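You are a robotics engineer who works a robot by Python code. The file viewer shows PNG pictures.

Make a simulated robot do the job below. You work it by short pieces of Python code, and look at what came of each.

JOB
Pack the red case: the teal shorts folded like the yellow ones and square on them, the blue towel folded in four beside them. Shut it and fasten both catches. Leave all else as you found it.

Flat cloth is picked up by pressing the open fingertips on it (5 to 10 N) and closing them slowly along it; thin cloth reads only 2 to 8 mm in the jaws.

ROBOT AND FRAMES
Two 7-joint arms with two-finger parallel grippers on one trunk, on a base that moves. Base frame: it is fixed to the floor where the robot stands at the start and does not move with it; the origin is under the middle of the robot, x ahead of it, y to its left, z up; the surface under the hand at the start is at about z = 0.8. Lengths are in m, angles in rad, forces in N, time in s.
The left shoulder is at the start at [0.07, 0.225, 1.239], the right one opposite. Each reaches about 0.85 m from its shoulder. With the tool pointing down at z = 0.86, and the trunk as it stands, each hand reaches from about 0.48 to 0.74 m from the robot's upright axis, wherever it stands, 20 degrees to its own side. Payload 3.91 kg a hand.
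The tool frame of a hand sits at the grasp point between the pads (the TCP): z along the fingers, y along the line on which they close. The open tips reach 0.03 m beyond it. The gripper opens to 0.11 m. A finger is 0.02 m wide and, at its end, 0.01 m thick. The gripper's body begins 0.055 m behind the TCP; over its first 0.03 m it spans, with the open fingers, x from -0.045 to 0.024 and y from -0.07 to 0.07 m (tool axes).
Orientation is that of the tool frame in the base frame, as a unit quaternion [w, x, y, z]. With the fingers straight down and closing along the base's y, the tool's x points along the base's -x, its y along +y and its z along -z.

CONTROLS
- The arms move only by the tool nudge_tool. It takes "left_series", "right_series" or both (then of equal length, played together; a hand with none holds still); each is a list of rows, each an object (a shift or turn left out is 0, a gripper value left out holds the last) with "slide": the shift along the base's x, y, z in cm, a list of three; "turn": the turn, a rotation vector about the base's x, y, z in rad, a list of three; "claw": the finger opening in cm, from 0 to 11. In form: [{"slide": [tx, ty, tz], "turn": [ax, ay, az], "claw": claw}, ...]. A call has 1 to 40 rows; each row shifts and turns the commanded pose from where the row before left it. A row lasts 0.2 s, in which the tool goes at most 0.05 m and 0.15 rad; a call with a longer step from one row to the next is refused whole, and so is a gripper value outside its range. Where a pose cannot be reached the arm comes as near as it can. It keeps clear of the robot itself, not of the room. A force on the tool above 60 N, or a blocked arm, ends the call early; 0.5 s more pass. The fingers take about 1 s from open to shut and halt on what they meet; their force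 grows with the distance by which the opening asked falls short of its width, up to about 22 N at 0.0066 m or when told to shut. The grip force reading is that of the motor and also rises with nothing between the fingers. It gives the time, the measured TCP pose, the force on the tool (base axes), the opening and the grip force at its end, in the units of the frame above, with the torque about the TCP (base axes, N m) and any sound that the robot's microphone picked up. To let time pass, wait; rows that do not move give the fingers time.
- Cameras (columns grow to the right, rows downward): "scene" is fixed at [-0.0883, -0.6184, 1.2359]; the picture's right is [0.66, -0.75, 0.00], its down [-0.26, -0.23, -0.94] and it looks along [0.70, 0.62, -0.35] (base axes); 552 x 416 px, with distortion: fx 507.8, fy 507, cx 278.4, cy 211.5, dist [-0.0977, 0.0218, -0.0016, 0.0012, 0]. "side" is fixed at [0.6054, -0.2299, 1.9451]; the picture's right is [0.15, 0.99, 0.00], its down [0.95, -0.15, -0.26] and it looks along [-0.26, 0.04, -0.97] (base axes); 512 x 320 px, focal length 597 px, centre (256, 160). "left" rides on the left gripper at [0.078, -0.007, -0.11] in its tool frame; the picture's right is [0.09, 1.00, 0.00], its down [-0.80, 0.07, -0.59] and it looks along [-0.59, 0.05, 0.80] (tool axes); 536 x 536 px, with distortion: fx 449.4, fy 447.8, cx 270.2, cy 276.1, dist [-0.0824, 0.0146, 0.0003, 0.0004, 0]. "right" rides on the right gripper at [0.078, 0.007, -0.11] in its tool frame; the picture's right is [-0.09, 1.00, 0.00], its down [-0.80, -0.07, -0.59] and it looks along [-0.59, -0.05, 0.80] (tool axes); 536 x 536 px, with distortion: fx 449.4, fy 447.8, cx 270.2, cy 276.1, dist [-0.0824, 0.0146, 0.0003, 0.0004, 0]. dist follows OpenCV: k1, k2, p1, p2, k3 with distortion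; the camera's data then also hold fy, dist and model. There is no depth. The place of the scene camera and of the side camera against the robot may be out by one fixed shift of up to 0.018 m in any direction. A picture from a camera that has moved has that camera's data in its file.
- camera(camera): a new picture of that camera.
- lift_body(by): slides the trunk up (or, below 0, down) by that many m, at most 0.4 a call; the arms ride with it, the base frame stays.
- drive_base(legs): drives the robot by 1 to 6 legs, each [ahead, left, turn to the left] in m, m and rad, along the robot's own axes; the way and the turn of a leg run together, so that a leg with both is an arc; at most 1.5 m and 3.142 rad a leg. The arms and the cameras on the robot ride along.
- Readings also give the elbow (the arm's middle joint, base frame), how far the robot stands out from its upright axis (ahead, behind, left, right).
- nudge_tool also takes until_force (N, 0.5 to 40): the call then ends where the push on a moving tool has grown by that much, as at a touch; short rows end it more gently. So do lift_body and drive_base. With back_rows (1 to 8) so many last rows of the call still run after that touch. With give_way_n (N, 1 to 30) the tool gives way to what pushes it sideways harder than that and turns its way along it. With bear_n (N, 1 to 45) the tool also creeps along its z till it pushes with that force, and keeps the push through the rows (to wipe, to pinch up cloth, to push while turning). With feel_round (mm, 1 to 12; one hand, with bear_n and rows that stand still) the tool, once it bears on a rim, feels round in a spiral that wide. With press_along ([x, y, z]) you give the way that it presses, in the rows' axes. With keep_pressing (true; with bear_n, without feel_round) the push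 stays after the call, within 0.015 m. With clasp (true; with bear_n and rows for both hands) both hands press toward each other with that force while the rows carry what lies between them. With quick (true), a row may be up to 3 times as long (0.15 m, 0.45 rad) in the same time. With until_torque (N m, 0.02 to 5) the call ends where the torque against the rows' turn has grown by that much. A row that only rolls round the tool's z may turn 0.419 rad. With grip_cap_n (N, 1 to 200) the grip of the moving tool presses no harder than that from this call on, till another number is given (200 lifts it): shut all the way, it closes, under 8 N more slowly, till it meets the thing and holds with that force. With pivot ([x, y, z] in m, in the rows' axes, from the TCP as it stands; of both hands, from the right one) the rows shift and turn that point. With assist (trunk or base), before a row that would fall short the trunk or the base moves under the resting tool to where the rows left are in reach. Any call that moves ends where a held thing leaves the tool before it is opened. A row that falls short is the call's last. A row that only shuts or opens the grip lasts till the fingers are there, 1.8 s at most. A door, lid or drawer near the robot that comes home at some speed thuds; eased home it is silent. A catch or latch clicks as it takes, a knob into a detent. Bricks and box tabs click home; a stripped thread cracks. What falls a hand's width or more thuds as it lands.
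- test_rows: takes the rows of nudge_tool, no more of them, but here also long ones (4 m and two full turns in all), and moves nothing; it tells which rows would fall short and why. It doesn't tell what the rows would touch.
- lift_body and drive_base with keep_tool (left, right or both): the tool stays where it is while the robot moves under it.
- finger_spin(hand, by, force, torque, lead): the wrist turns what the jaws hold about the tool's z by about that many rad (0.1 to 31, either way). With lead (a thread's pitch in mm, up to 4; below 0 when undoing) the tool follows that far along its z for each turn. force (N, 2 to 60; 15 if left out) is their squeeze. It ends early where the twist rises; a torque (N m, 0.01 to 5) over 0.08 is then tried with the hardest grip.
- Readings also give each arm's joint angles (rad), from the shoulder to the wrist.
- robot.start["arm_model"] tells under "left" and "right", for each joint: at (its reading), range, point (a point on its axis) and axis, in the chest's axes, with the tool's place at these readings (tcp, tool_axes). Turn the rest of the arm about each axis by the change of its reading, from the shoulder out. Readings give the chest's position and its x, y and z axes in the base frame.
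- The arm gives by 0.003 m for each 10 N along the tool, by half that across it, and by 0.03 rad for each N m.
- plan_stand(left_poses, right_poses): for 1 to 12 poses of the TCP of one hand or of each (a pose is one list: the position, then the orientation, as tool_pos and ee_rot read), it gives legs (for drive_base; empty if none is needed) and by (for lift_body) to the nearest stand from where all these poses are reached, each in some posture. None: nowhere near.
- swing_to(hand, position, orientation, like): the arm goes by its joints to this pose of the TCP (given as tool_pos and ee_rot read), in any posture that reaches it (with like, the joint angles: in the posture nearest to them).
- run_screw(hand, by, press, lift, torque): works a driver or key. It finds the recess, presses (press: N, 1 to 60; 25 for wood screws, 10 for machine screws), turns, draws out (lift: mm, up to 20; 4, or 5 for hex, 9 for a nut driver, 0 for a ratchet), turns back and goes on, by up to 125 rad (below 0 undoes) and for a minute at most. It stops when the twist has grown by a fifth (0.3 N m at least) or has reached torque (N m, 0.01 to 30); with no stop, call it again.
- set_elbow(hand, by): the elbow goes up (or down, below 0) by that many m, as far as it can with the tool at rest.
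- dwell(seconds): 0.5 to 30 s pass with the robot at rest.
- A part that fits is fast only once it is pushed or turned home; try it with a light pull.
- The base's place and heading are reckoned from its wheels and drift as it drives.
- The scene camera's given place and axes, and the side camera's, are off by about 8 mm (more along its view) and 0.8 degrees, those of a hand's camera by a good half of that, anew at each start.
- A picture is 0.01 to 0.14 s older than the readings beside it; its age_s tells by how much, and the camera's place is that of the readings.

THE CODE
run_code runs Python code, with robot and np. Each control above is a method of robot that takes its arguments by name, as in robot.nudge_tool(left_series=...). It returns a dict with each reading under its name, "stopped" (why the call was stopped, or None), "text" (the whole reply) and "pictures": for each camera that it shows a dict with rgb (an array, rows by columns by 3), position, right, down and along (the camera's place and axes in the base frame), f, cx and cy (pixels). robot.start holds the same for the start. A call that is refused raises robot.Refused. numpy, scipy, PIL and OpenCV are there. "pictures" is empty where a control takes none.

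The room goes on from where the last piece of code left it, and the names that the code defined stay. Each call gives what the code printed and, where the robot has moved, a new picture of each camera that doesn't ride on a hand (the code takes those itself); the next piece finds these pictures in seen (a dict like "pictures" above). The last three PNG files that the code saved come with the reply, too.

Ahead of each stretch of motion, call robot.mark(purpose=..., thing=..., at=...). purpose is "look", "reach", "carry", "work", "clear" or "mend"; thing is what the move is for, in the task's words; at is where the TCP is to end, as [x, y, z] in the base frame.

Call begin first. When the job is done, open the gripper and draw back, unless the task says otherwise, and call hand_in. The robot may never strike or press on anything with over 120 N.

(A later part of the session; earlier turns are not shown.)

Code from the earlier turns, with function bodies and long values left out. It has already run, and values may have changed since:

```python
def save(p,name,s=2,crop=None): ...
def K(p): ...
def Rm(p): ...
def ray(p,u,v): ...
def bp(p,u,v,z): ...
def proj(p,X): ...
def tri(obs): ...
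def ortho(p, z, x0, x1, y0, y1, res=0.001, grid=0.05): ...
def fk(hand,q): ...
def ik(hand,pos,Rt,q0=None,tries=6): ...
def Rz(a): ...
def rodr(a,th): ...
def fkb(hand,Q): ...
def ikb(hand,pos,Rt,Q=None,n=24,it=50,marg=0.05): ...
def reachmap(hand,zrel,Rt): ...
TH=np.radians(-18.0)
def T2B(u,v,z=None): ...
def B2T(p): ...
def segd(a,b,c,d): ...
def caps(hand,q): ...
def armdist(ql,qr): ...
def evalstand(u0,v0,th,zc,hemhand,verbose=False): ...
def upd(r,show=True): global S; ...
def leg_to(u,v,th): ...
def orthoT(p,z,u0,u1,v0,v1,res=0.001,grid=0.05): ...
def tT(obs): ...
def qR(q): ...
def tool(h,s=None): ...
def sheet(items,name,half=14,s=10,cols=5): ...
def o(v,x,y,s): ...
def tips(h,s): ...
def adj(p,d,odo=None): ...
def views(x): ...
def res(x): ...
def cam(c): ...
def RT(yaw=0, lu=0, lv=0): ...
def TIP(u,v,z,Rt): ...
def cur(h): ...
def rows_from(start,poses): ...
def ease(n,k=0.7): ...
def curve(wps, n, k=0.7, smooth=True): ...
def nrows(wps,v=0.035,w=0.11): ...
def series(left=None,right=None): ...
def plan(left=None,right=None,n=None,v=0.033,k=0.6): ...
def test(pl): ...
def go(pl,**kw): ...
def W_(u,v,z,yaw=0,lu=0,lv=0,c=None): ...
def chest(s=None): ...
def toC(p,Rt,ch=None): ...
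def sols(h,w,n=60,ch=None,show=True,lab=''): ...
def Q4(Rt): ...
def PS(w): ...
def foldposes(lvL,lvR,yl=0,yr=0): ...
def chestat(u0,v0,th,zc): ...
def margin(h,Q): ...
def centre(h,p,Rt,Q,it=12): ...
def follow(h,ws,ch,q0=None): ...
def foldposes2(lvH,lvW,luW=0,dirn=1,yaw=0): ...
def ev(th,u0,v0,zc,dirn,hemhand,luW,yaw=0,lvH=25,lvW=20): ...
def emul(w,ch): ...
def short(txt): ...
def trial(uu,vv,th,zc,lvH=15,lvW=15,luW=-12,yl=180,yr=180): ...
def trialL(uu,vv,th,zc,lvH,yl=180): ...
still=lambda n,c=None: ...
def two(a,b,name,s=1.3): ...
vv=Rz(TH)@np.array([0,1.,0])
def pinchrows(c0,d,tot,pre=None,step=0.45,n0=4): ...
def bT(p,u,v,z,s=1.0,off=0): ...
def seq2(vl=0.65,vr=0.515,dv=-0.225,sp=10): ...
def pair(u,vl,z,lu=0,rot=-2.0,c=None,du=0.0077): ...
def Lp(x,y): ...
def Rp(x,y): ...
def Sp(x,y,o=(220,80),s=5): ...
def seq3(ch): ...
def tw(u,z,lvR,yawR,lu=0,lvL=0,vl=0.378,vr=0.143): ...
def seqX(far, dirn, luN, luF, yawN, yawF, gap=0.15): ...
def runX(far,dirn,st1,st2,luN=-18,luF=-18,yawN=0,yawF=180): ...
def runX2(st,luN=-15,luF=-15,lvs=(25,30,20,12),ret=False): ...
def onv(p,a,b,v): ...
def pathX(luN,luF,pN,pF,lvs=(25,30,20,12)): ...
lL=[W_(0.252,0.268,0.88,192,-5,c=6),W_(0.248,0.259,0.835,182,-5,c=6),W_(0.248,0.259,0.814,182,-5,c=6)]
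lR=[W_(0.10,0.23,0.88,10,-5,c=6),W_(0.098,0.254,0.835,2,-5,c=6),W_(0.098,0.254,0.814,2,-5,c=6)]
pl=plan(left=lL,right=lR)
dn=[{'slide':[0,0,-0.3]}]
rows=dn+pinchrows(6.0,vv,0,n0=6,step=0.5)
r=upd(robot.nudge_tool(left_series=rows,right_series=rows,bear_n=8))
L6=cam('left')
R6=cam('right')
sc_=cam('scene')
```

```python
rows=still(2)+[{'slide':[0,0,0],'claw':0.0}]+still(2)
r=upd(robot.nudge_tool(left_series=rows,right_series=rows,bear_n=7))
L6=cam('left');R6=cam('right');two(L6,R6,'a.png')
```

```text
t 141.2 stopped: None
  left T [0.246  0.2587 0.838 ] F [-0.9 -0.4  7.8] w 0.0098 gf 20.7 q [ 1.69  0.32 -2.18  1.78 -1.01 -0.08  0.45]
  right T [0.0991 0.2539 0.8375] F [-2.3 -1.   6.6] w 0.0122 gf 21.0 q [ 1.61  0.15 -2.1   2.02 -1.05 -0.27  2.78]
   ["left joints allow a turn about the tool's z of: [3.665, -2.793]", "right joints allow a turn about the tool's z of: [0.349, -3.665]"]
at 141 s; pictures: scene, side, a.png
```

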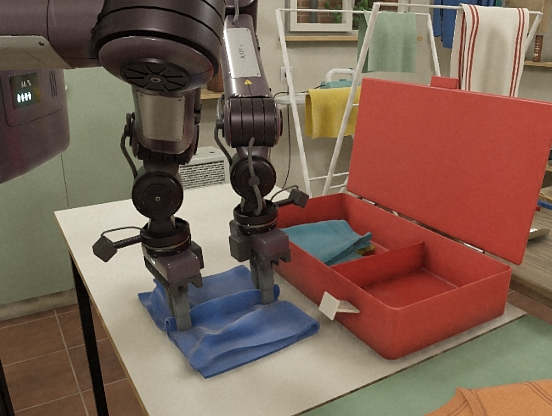

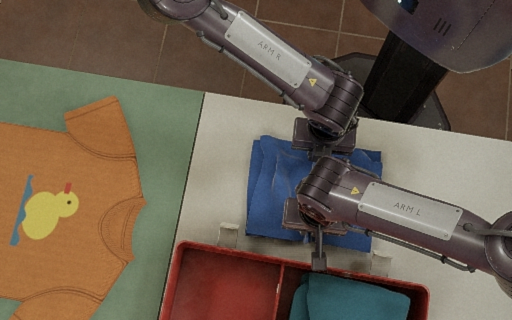

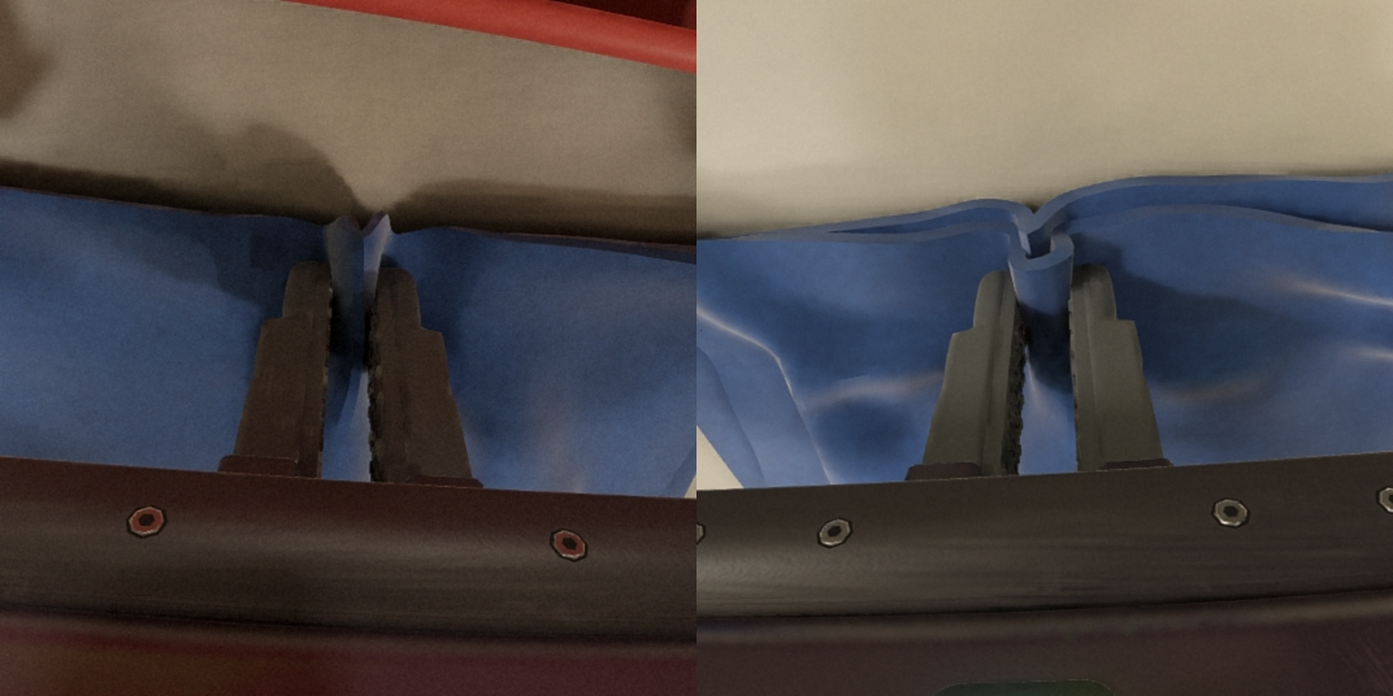

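```python
HG=0.0735
def tx(u,v,z,lv,f,c=None):
    a=2.0*(1-f)-1.0*f;dv=HG*np.radians(a)
    return W_(u+HG,v+dv,z,180+a,-5-9*f,lv,c),W_(u-HG,v-dv,z,a,-5-7*f,lv,c)
def go2(ws,n,k=0.6,purpose='carry',thing='blue towel'):
    pl=plan(left=[w[0] for w in ws],right=[w[1] for w in ws],n=n,k=k);r=test(pl)
    if 'every row' in r['text']:
        robot.mark(purpose=purpose,thing=thing,at=list(ws[-1][1][0]));return go(pl)
ws=[tx(0.174,0.256,0.87,0,0),tx(0.18,0.252,0.96,4,0.2),tx(0.215,0.228,1.03,10,0.6)]
go2(ws,12)
L6=cam('left');R6=cam('right');two(L6,R6,'a.png')
sc_=cam('scene');save(sc_,'b.png',4,(150,80,420,340))
```

```text
every row is in reach
t 144.6 stopped: None
  left T [0.2839 0.2337 1.0571] F [-0.5  1.7  1.7] w 0.0096 gf 19.6 q [ 2.11  0.5  -1.94  1.96 -1.23  0.16  0.44]
  right T [0.136  0.2335 1.0565] F [-1.   0.3 -0.7] w 0.0119 gf 20.0 q [ 2.22  0.17 -1.8   2.16 -1.26  0.27  2.98]
   ["left joints allow a turn about the tool's z of: [3.665, -2.618]", "right joints allow a turn about the tool's z of: [0.0, -2.967]"]
at 145 s; pictures: scene, side, a.png, b.png
```

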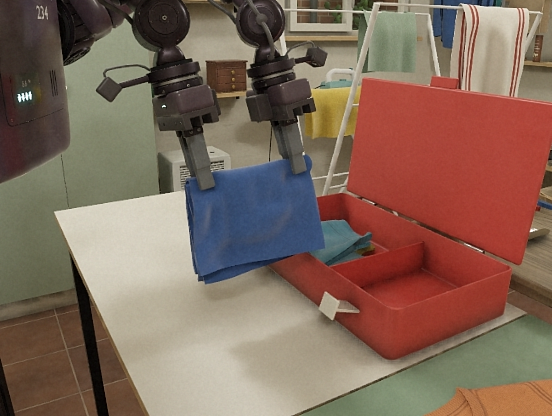

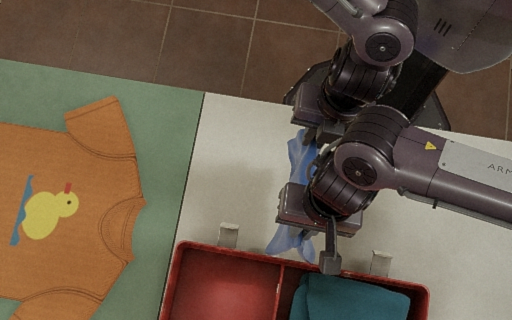

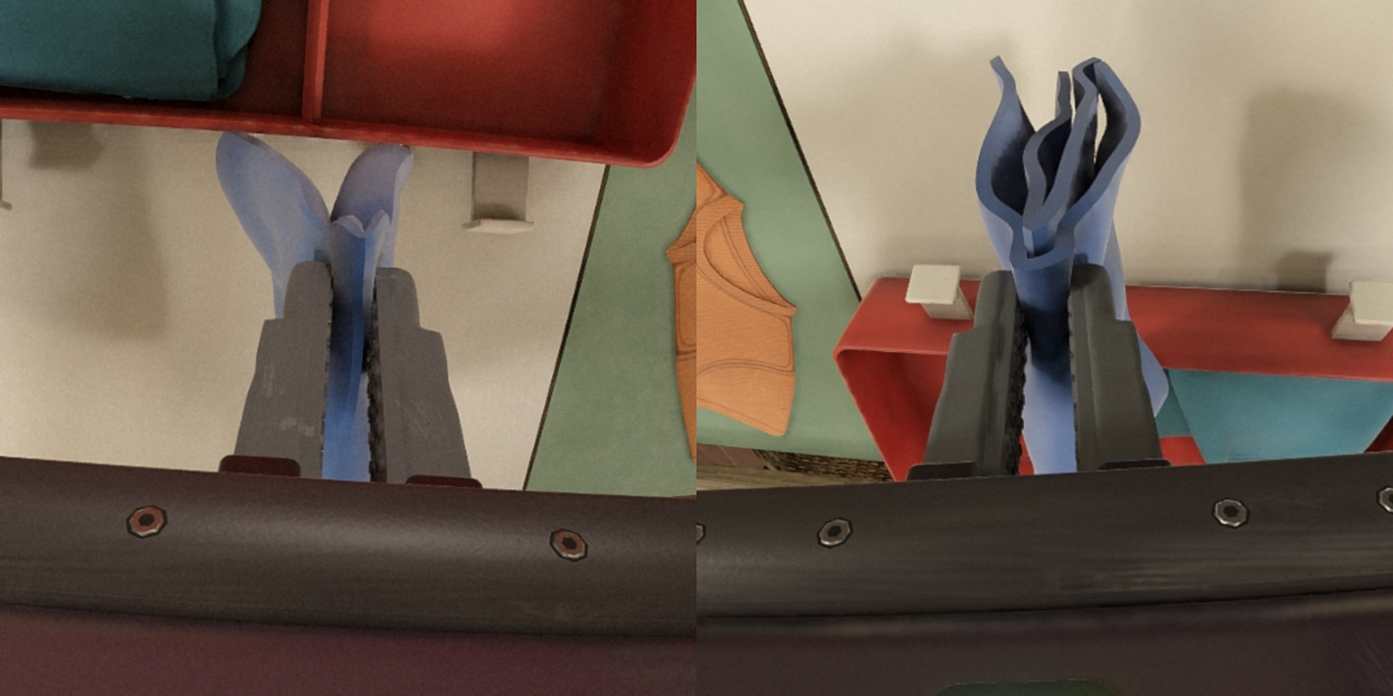

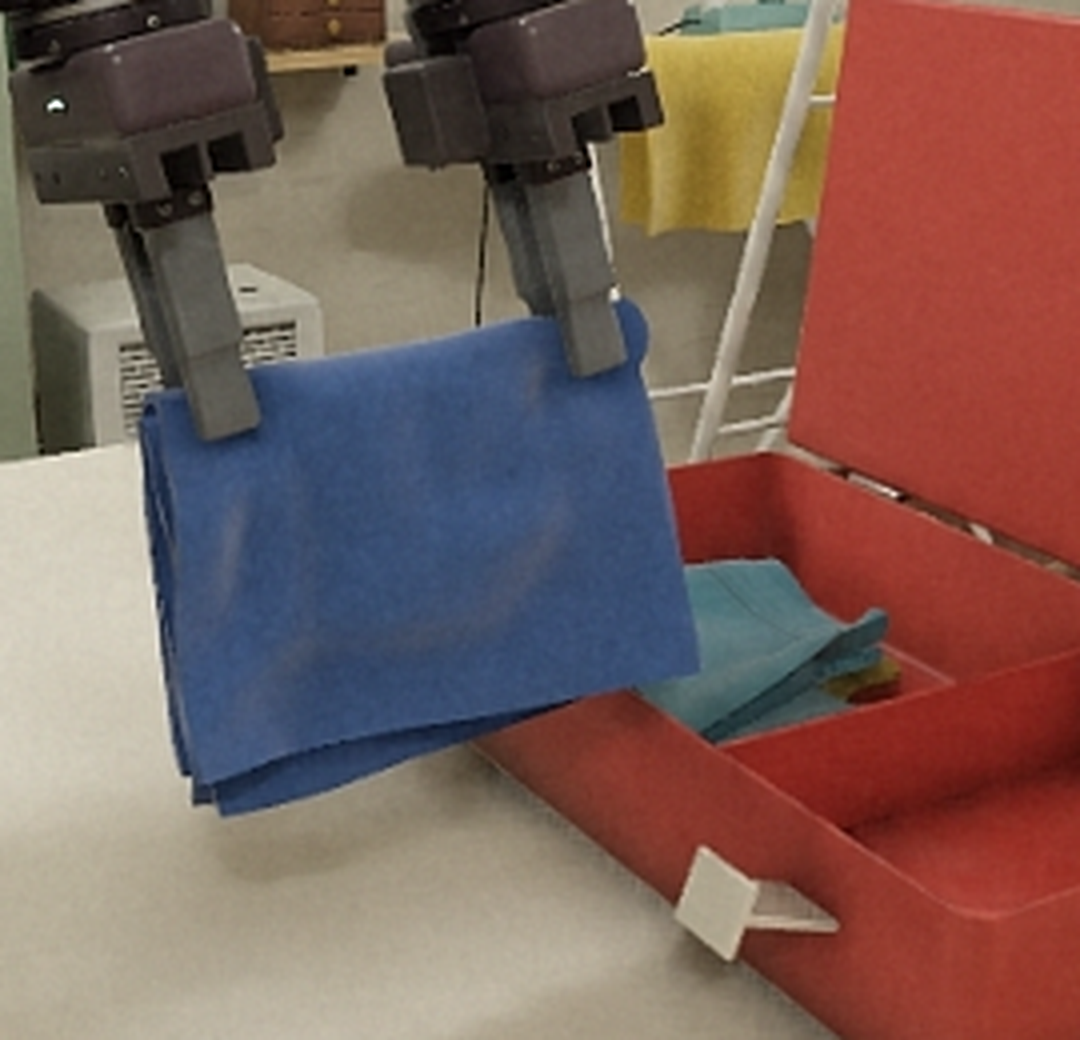

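```python
L4,R4=L6,R6
o4=dict(o=(150,80),s=4)
print('far right flap',tT([Lp(410,148),Sp(698,672,**o4)]))
print('far left flap',tT([Lp(222,140),Rp(1165,400)]))
print('near top-layer corner',tT([Rp(995,60),Sp(205,785,**o4)]))
print('near second corner',tT([Rp(1063,75),Sp(220,812,**o4)]))
print('near third corner',tT([Rp(1090,62),Sp(193,803,**o4)]))
ws=[tx(0.33,0.15,1.04,18,0.9),tx(0.43,0.095,1.02,27,1),tx(0.438,0.085,0.945,33,1)]
go2(ws,17,k=0.9)
L6=cam('left');R6=cam('right');two(L6,R6,'a.png')
sc_=cam('scene');save(sc_,'b.png',5,(310,120,540,340))
```

```text
far right flap (array([0.3148, 0.1824, 0.9106]), [0.0006, 0.0006])
far left flap (array([0.3146, 0.2648, 0.9185]), [0.0001, 0.0001])
near top-layer corner (array([0.1159, 0.1904, 0.9124]), [0.0017, 0.0017])
near second corner (array([0.1308, 0.2134, 0.8879]), [0.0026, 0.0026])
near third corner (array([0.1256, 0.2256, 0.8874]), [0.0029, 0.0029])
every row is in reach
t 151.0 stopped: None
  left T [0.5049 0.1004 0.9695] F [0.5 0.8 2.3] w 0.0094 gf 18.9 q [ 1.69  0.34 -2.03  1.05 -0.62  0.17 -0.14]
  right T [0.3585 0.1022 0.9685] F [-0.8  0.  -0.7] w 0.0113 gf 19.1 q [ 1.86 -0.29 -2.26  1.08 -1.28  0.05  2.38]
   ["left joints allow a turn about the tool's z of: [3.316, -5.411]", "right joints allow a turn about the tool's z of: [0.698, -0.524]"]
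at 152 s; pictures: scene, side, a.png, b.png
```

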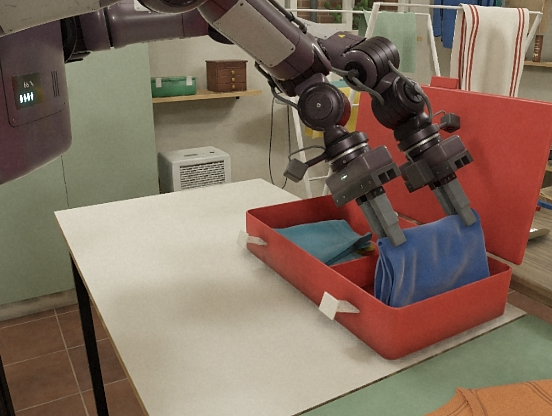

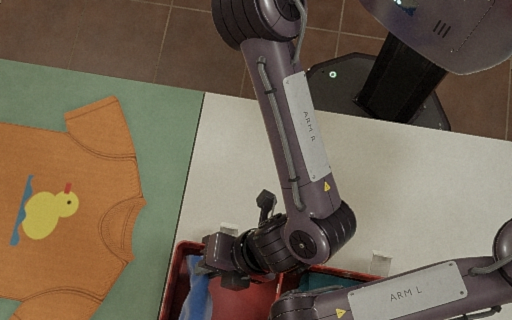

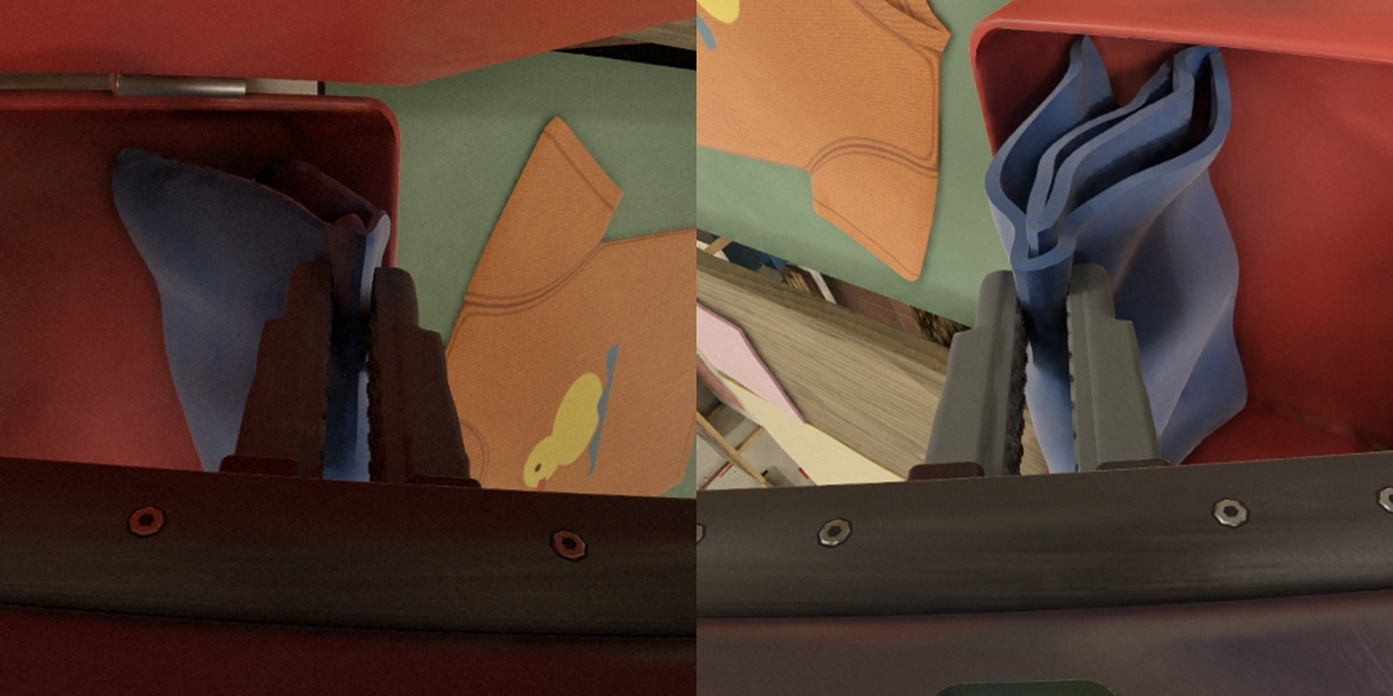

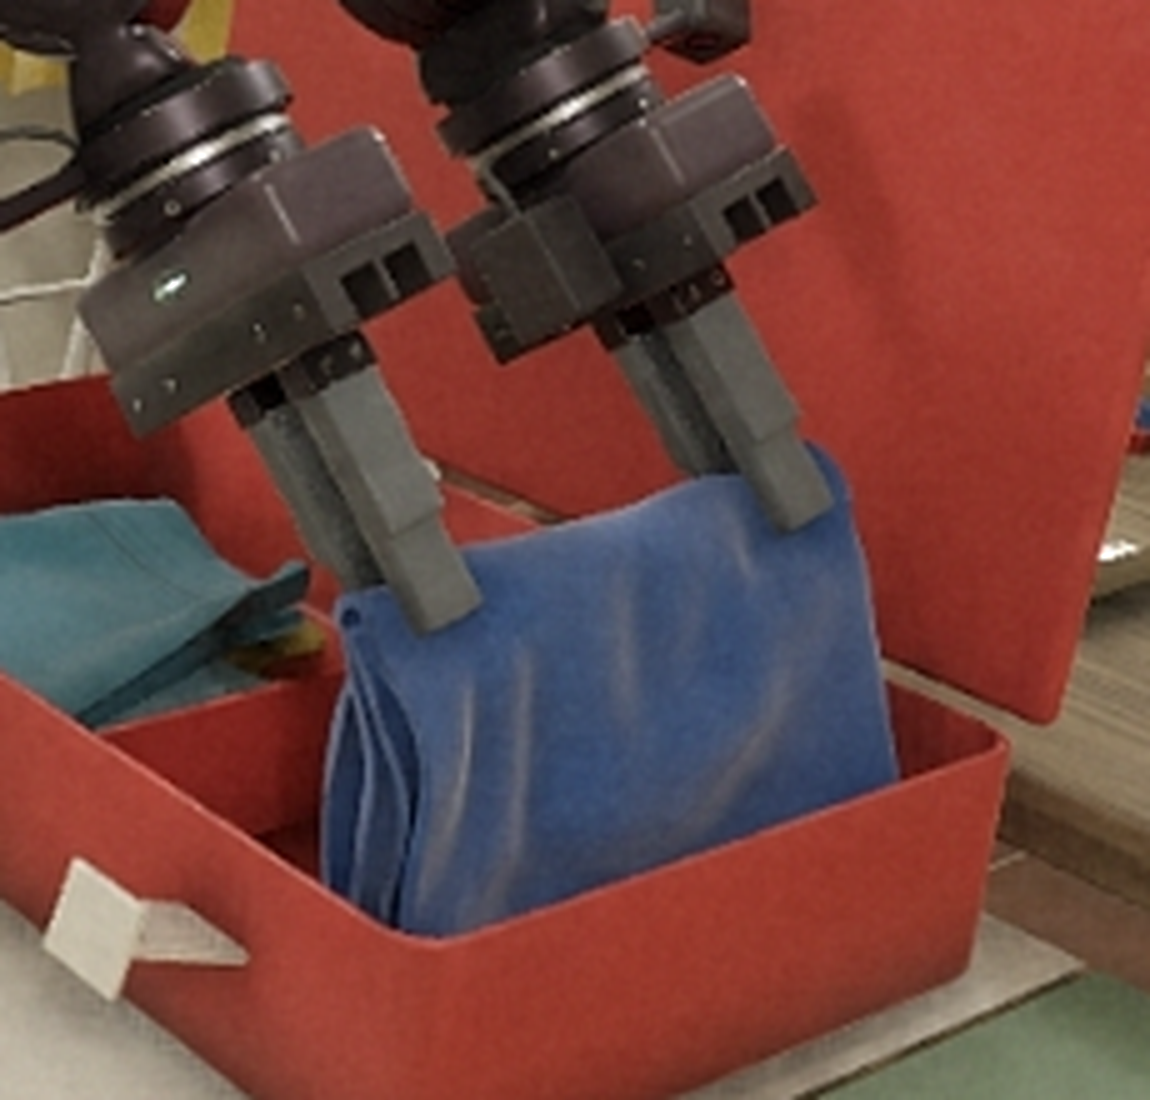

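```python
L4,R4=L6,R6
print('lead far corner',tT([Lp(116,165),Rp(1245,402)]))
print('near corners',[bT(R6,a,b,0.806,1.3,536) for a,b in [(1085,38),(1170,62),(1212,48)]])
ws=[tx(0.438,0.10,0.93,33,1),tx(0.438,0.135,0.912,31,1),tx(0.438,0.165,0.888,26,1)]
go2(ws,8,k=0.4)
L6=cam('left');R6=cam('right');two(L6,R6,'a.png')
sc_=cam('scene');save(sc_,'b.png',5,(310,140,540,340))
```

```text
lead far corner (array([0.5387, 0.1156, 0.8279]), [0.0001, 0.0001])
near corners [array([0.3528, 0.0208, 0.806 ]), array([0.3604, 0.0607, 0.806 ]), array([0.3534, 0.0787, 0.806 ])]
every row is in reach
t 153.9 stopped: None
  left T [0.5044 0.1766 0.9141] F [0.8 0.6 1.7] w 0.0094 gf 18.9 q [ 1.69  0.47 -2.14  1.21 -0.61  0.11 -0.16]
  right T [0.3587 0.1789 0.9149] F [-0.8  0.8 -1. ] w 0.0113 gf 19.0 q [ 1.64 -0.35 -2.06  0.94 -1.34 -0.12  2.35]
   ["left joints allow a turn about the tool's z of: [3.142, -5.411]", "right joints allow a turn about the tool's z of: [0.698, -0.175]"]
at 154 s; pictures: scene, side, a.png, b.png
```

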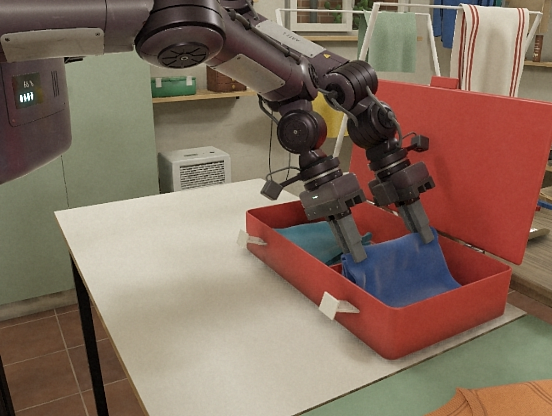

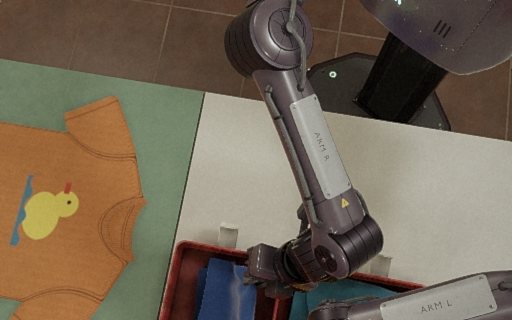

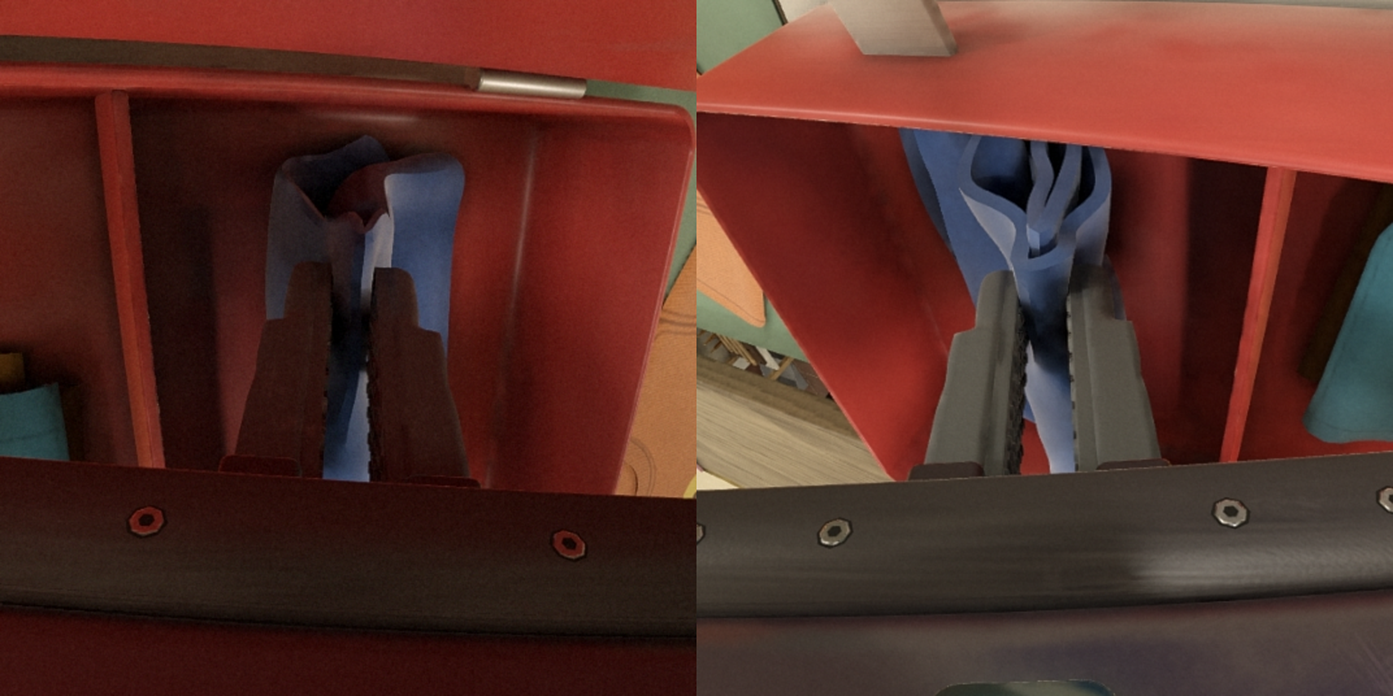

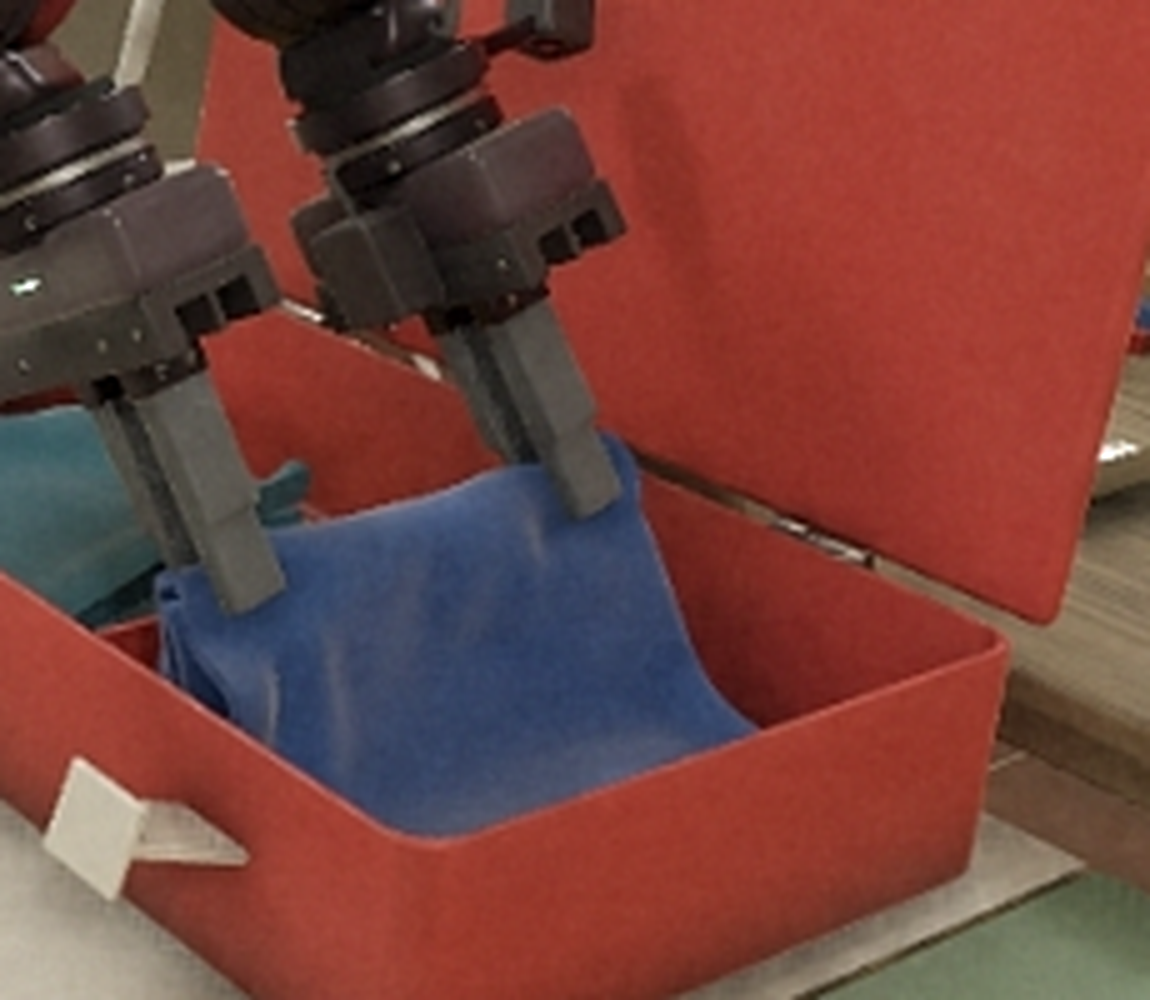

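```python
sd_=cam('side')
print('bottom flap far corner',bT(L6,368,136,0.806,1.3),'bend',bT(L6,280,168,0.815,1.3),'top flap far',bT(L6,460,165,0.815,1.3))
g=lambda p:dict(p,rgb=np.clip(255*(p['rgb']/255.)**0.55,0,255).astype(np.uint8))
save(g(L6),'a.png',5,(170,70,420,300))
orthoT(g(sd_),0.81,0.28,0.5,0.0,0.26,res=0.0003,grid=0.02).save('b.png')
```

```text
bottom flap far corner [0.5478 0.1155 0.806 ] bend [0.5373 0.1565 0.815 ] top flap far [0.5363 0.0758 0.815 ]
at 154 s; pictures: a.png, b.png
```

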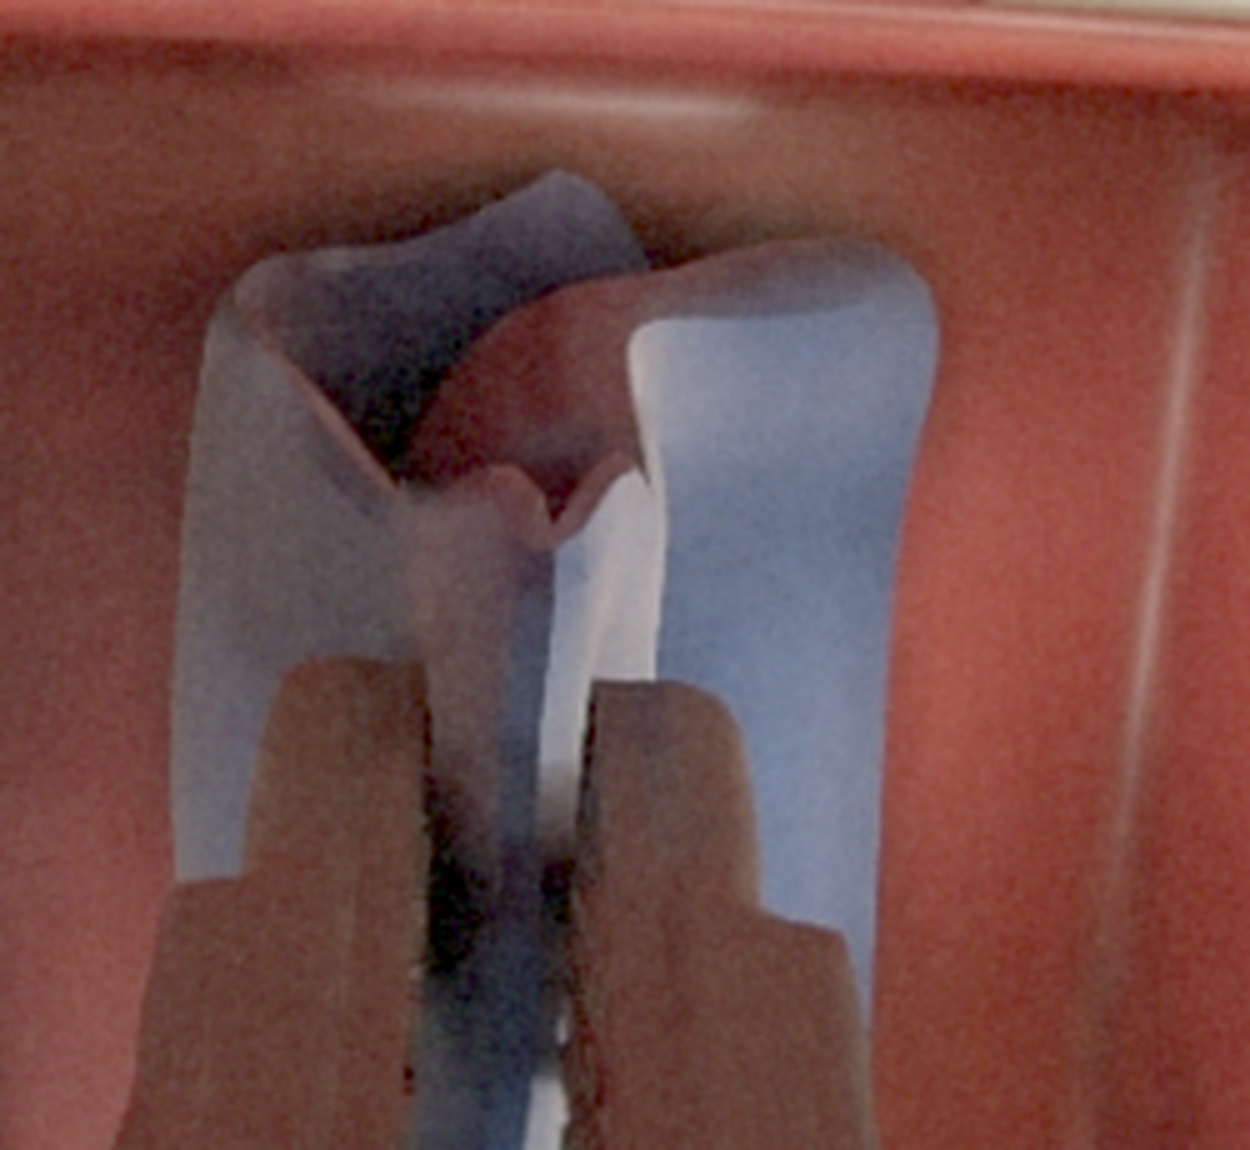

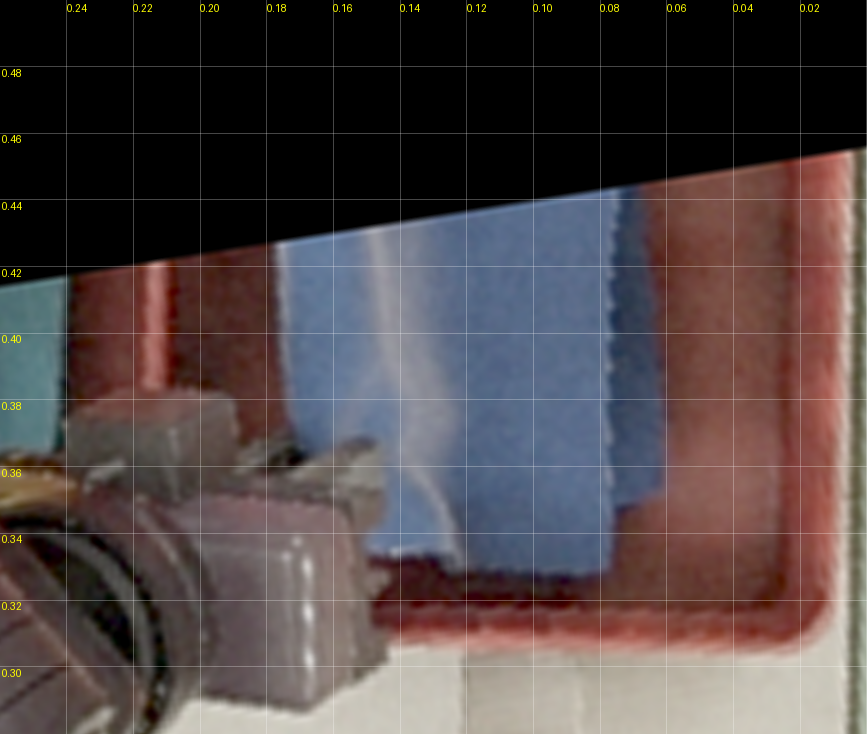

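```python
ws=[tx(0.44,0.125,0.925,32,1),tx(0.44,0.08,0.952,38,1),tx(0.44,0.035,0.948,43,1),tx(0.44,0.025,0.935,44,1)]
go2(ws,11,k=0.6,purpose='mend')
L6=cam('left');R6=cam('right');two(g(L6),g(R6),'a.png')
sc_=cam('scene');save(sc_,'b.png',5,(310,140,540,340))
```

```text
every row is in reach
t 156.7 stopped: None
  left T [0.5064 0.0444 0.9553] F [0.7 0.9 1.3] w 0.0092 gf 18.9 q [ 1.56  0.25 -1.98  0.87 -0.42  0.19 -0.16]
  right T [0.3605 0.0466 0.9563] F [-1.1  0.8  0.3] w 0.011 gf 18.8 q [ 1.71 -0.26 -2.22  0.93 -1.39 -0.22  2.26]
   ["left joints allow a turn about the tool's z of: [3.316, -5.411]", "right joints allow a turn about the tool's z of: [0.873, -1.222]"]
at 157 s; pictures: scene, side, a.png, b.png
```

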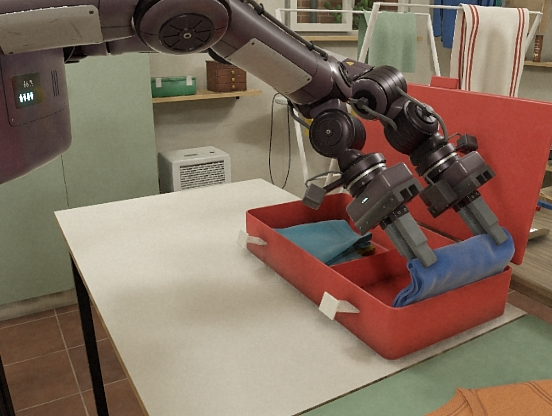

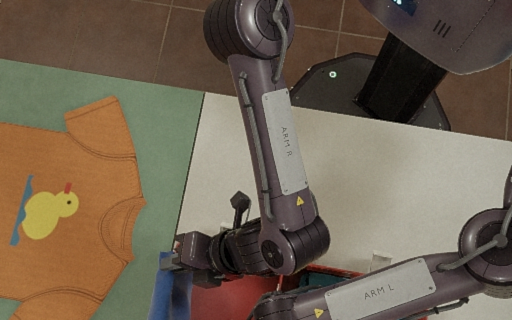

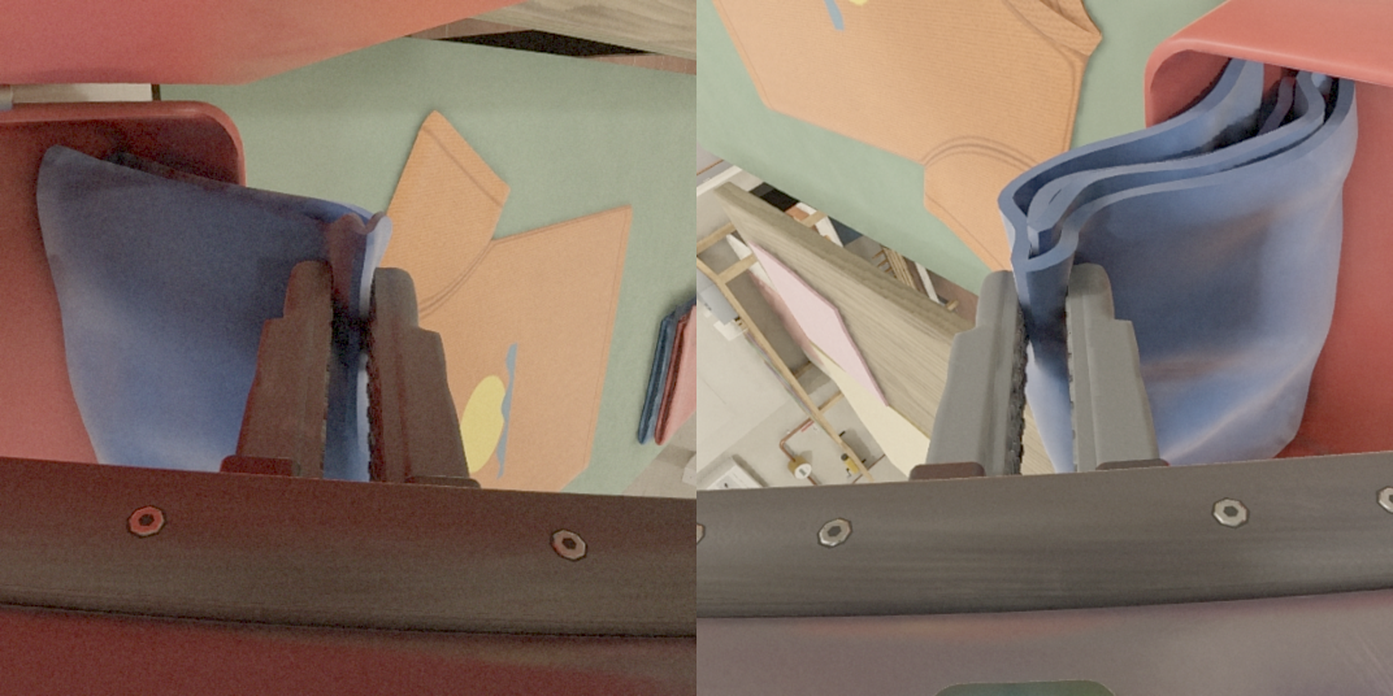

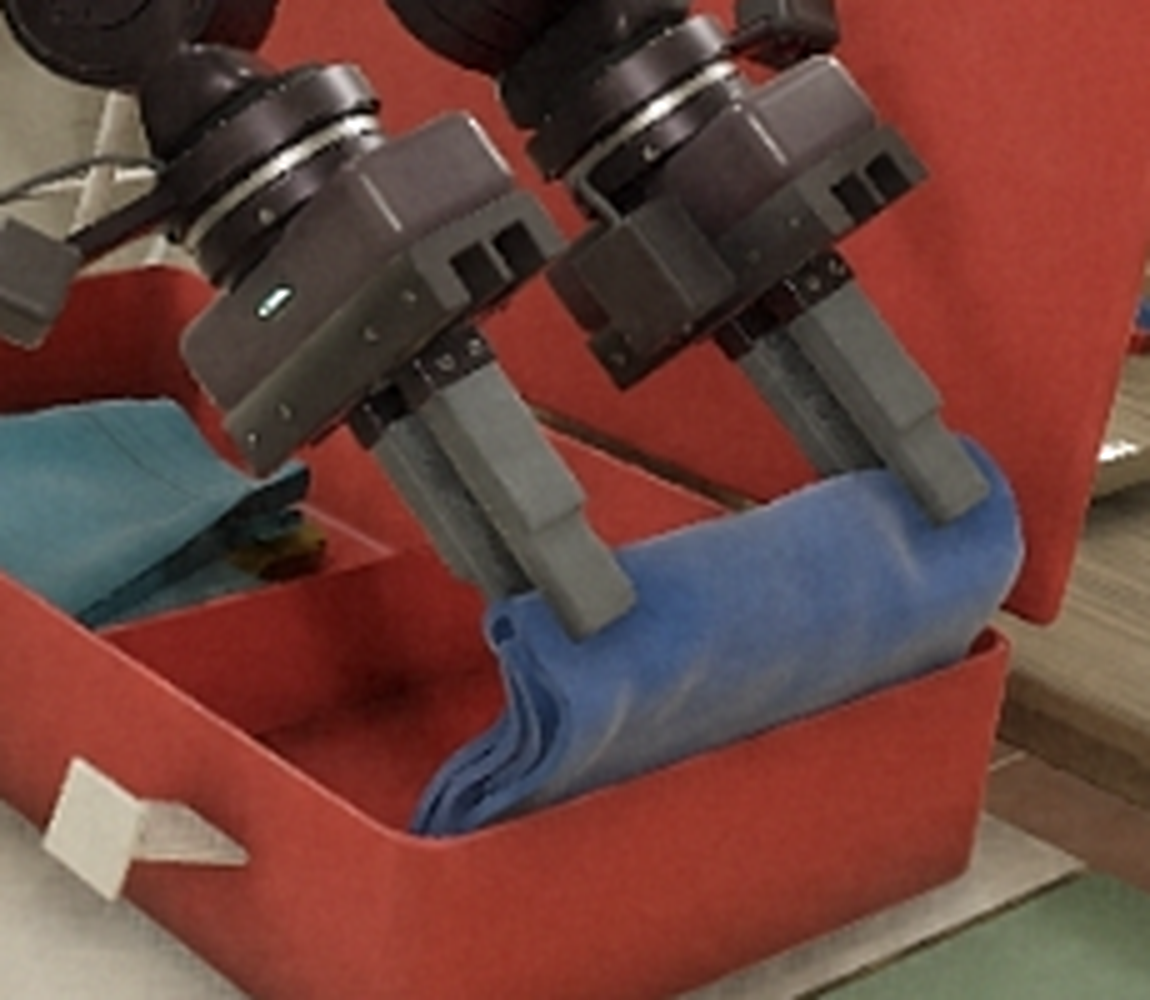

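```python
L4,R4=L6,R6
print('lead far corner',tT([Lp(46,160),Rp(1296,438)]),tT([Lp(52,148),Rp(1285,450)]))
print('lead edge on floor',[bT(R6,a,b,0.81,1.3,536) for a,b in [(1355,100),(1342,200),(1330,320)]])
print('left cam lead edge',[bT(L6,a,b,0.82,1.3) for a,b in [(40,200),(62,330),(98,455)]])
sd_=cam('side');orthoT(g(sd_),0.82,0.28,0.5,-0.03,0.26,res=0.0003,grid=0.02).save('b.png')
```

```text
lead far corner (array([0.5452, 0.0627, 0.8196]), [0.0017, 0.0017]) (array([0.5493, 0.0615, 0.8271]), [0.001, 0.001])
lead edge on floor [array([0.3609, 0.0555, 0.81  ]), array([0.4002, 0.0579, 0.81  ]), array([0.4619, 0.0639, 0.81  ])]
left cam lead edge [array([0.5321, 0.0658, 0.82  ]), array([0.4837, 0.0679, 0.82  ]), array([0.4264, 0.0654, 0.82  ])]
at 157 s; pictures: b.png
```

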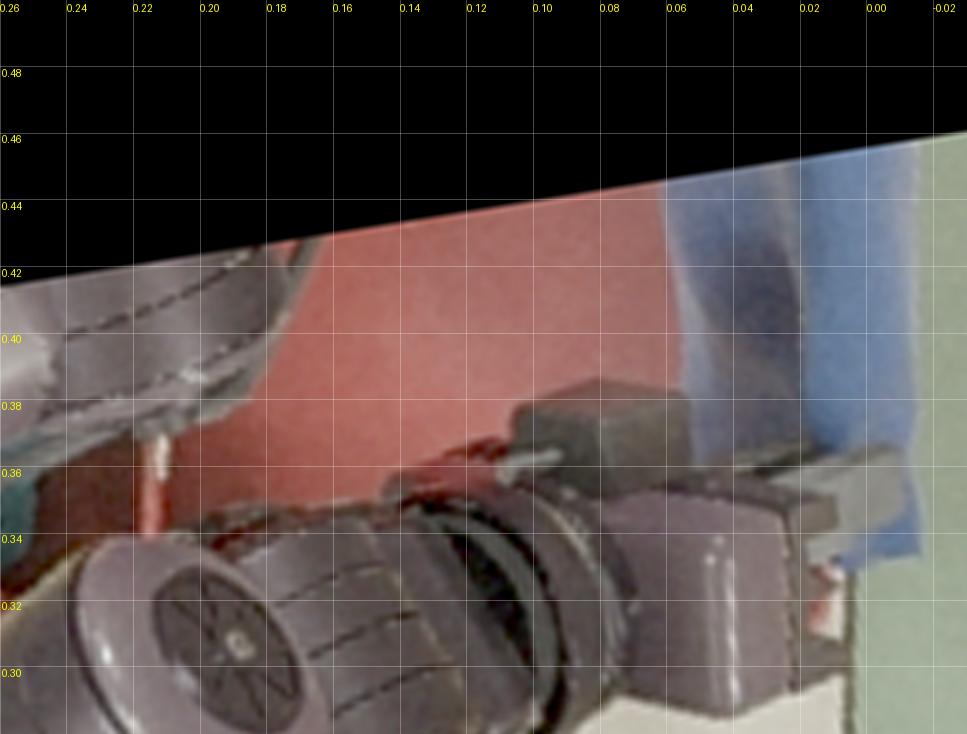

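```python
ws=[tx(0.439,0.036,0.919,43,1),tx(0.439,0.072,0.911,39,1),tx(0.438,0.116,0.894,33,1),tx(0.438,0.153,0.866,25,1),tx(0.438,0.171,0.842,18,1)]
go2(ws,13,k=0.5)
L6=cam('left');R6=cam('right');two(g(L6),g(R6),'a.png')
sc_=cam('scene');save(sc_,'b.png',5,(290,140,520,340))
sd_=cam('side');orthoT(g(sd_),0.82,0.28,0.5,-0.03,0.26,res=0.0003,grid=0.02).save('c.png')
```

```text
every row is in reach
t 159.9 stopped: None
  left T [0.5051 0.1785 0.8703] F [-0.5  0.   0.3] w 0.009 gf 19.2 q [ 1.61  0.33 -2.18  1.03 -0.7   0.15 -0.17]
  right T [0.359  0.1821 0.8692] F [-2.1 -0.2  0.5] w 0.011 gf 18.3 q [ 1.55 -0.28 -2.05  0.92 -1.21 -0.12  2.29]
   ["left joints allow a turn about the tool's z of: [3.142, -5.411]", "right joints allow a turn about the tool's z of: [2.618, -1.047]"]
at 160 s; pictures: scene, side, a.png, b.png, c.png
```

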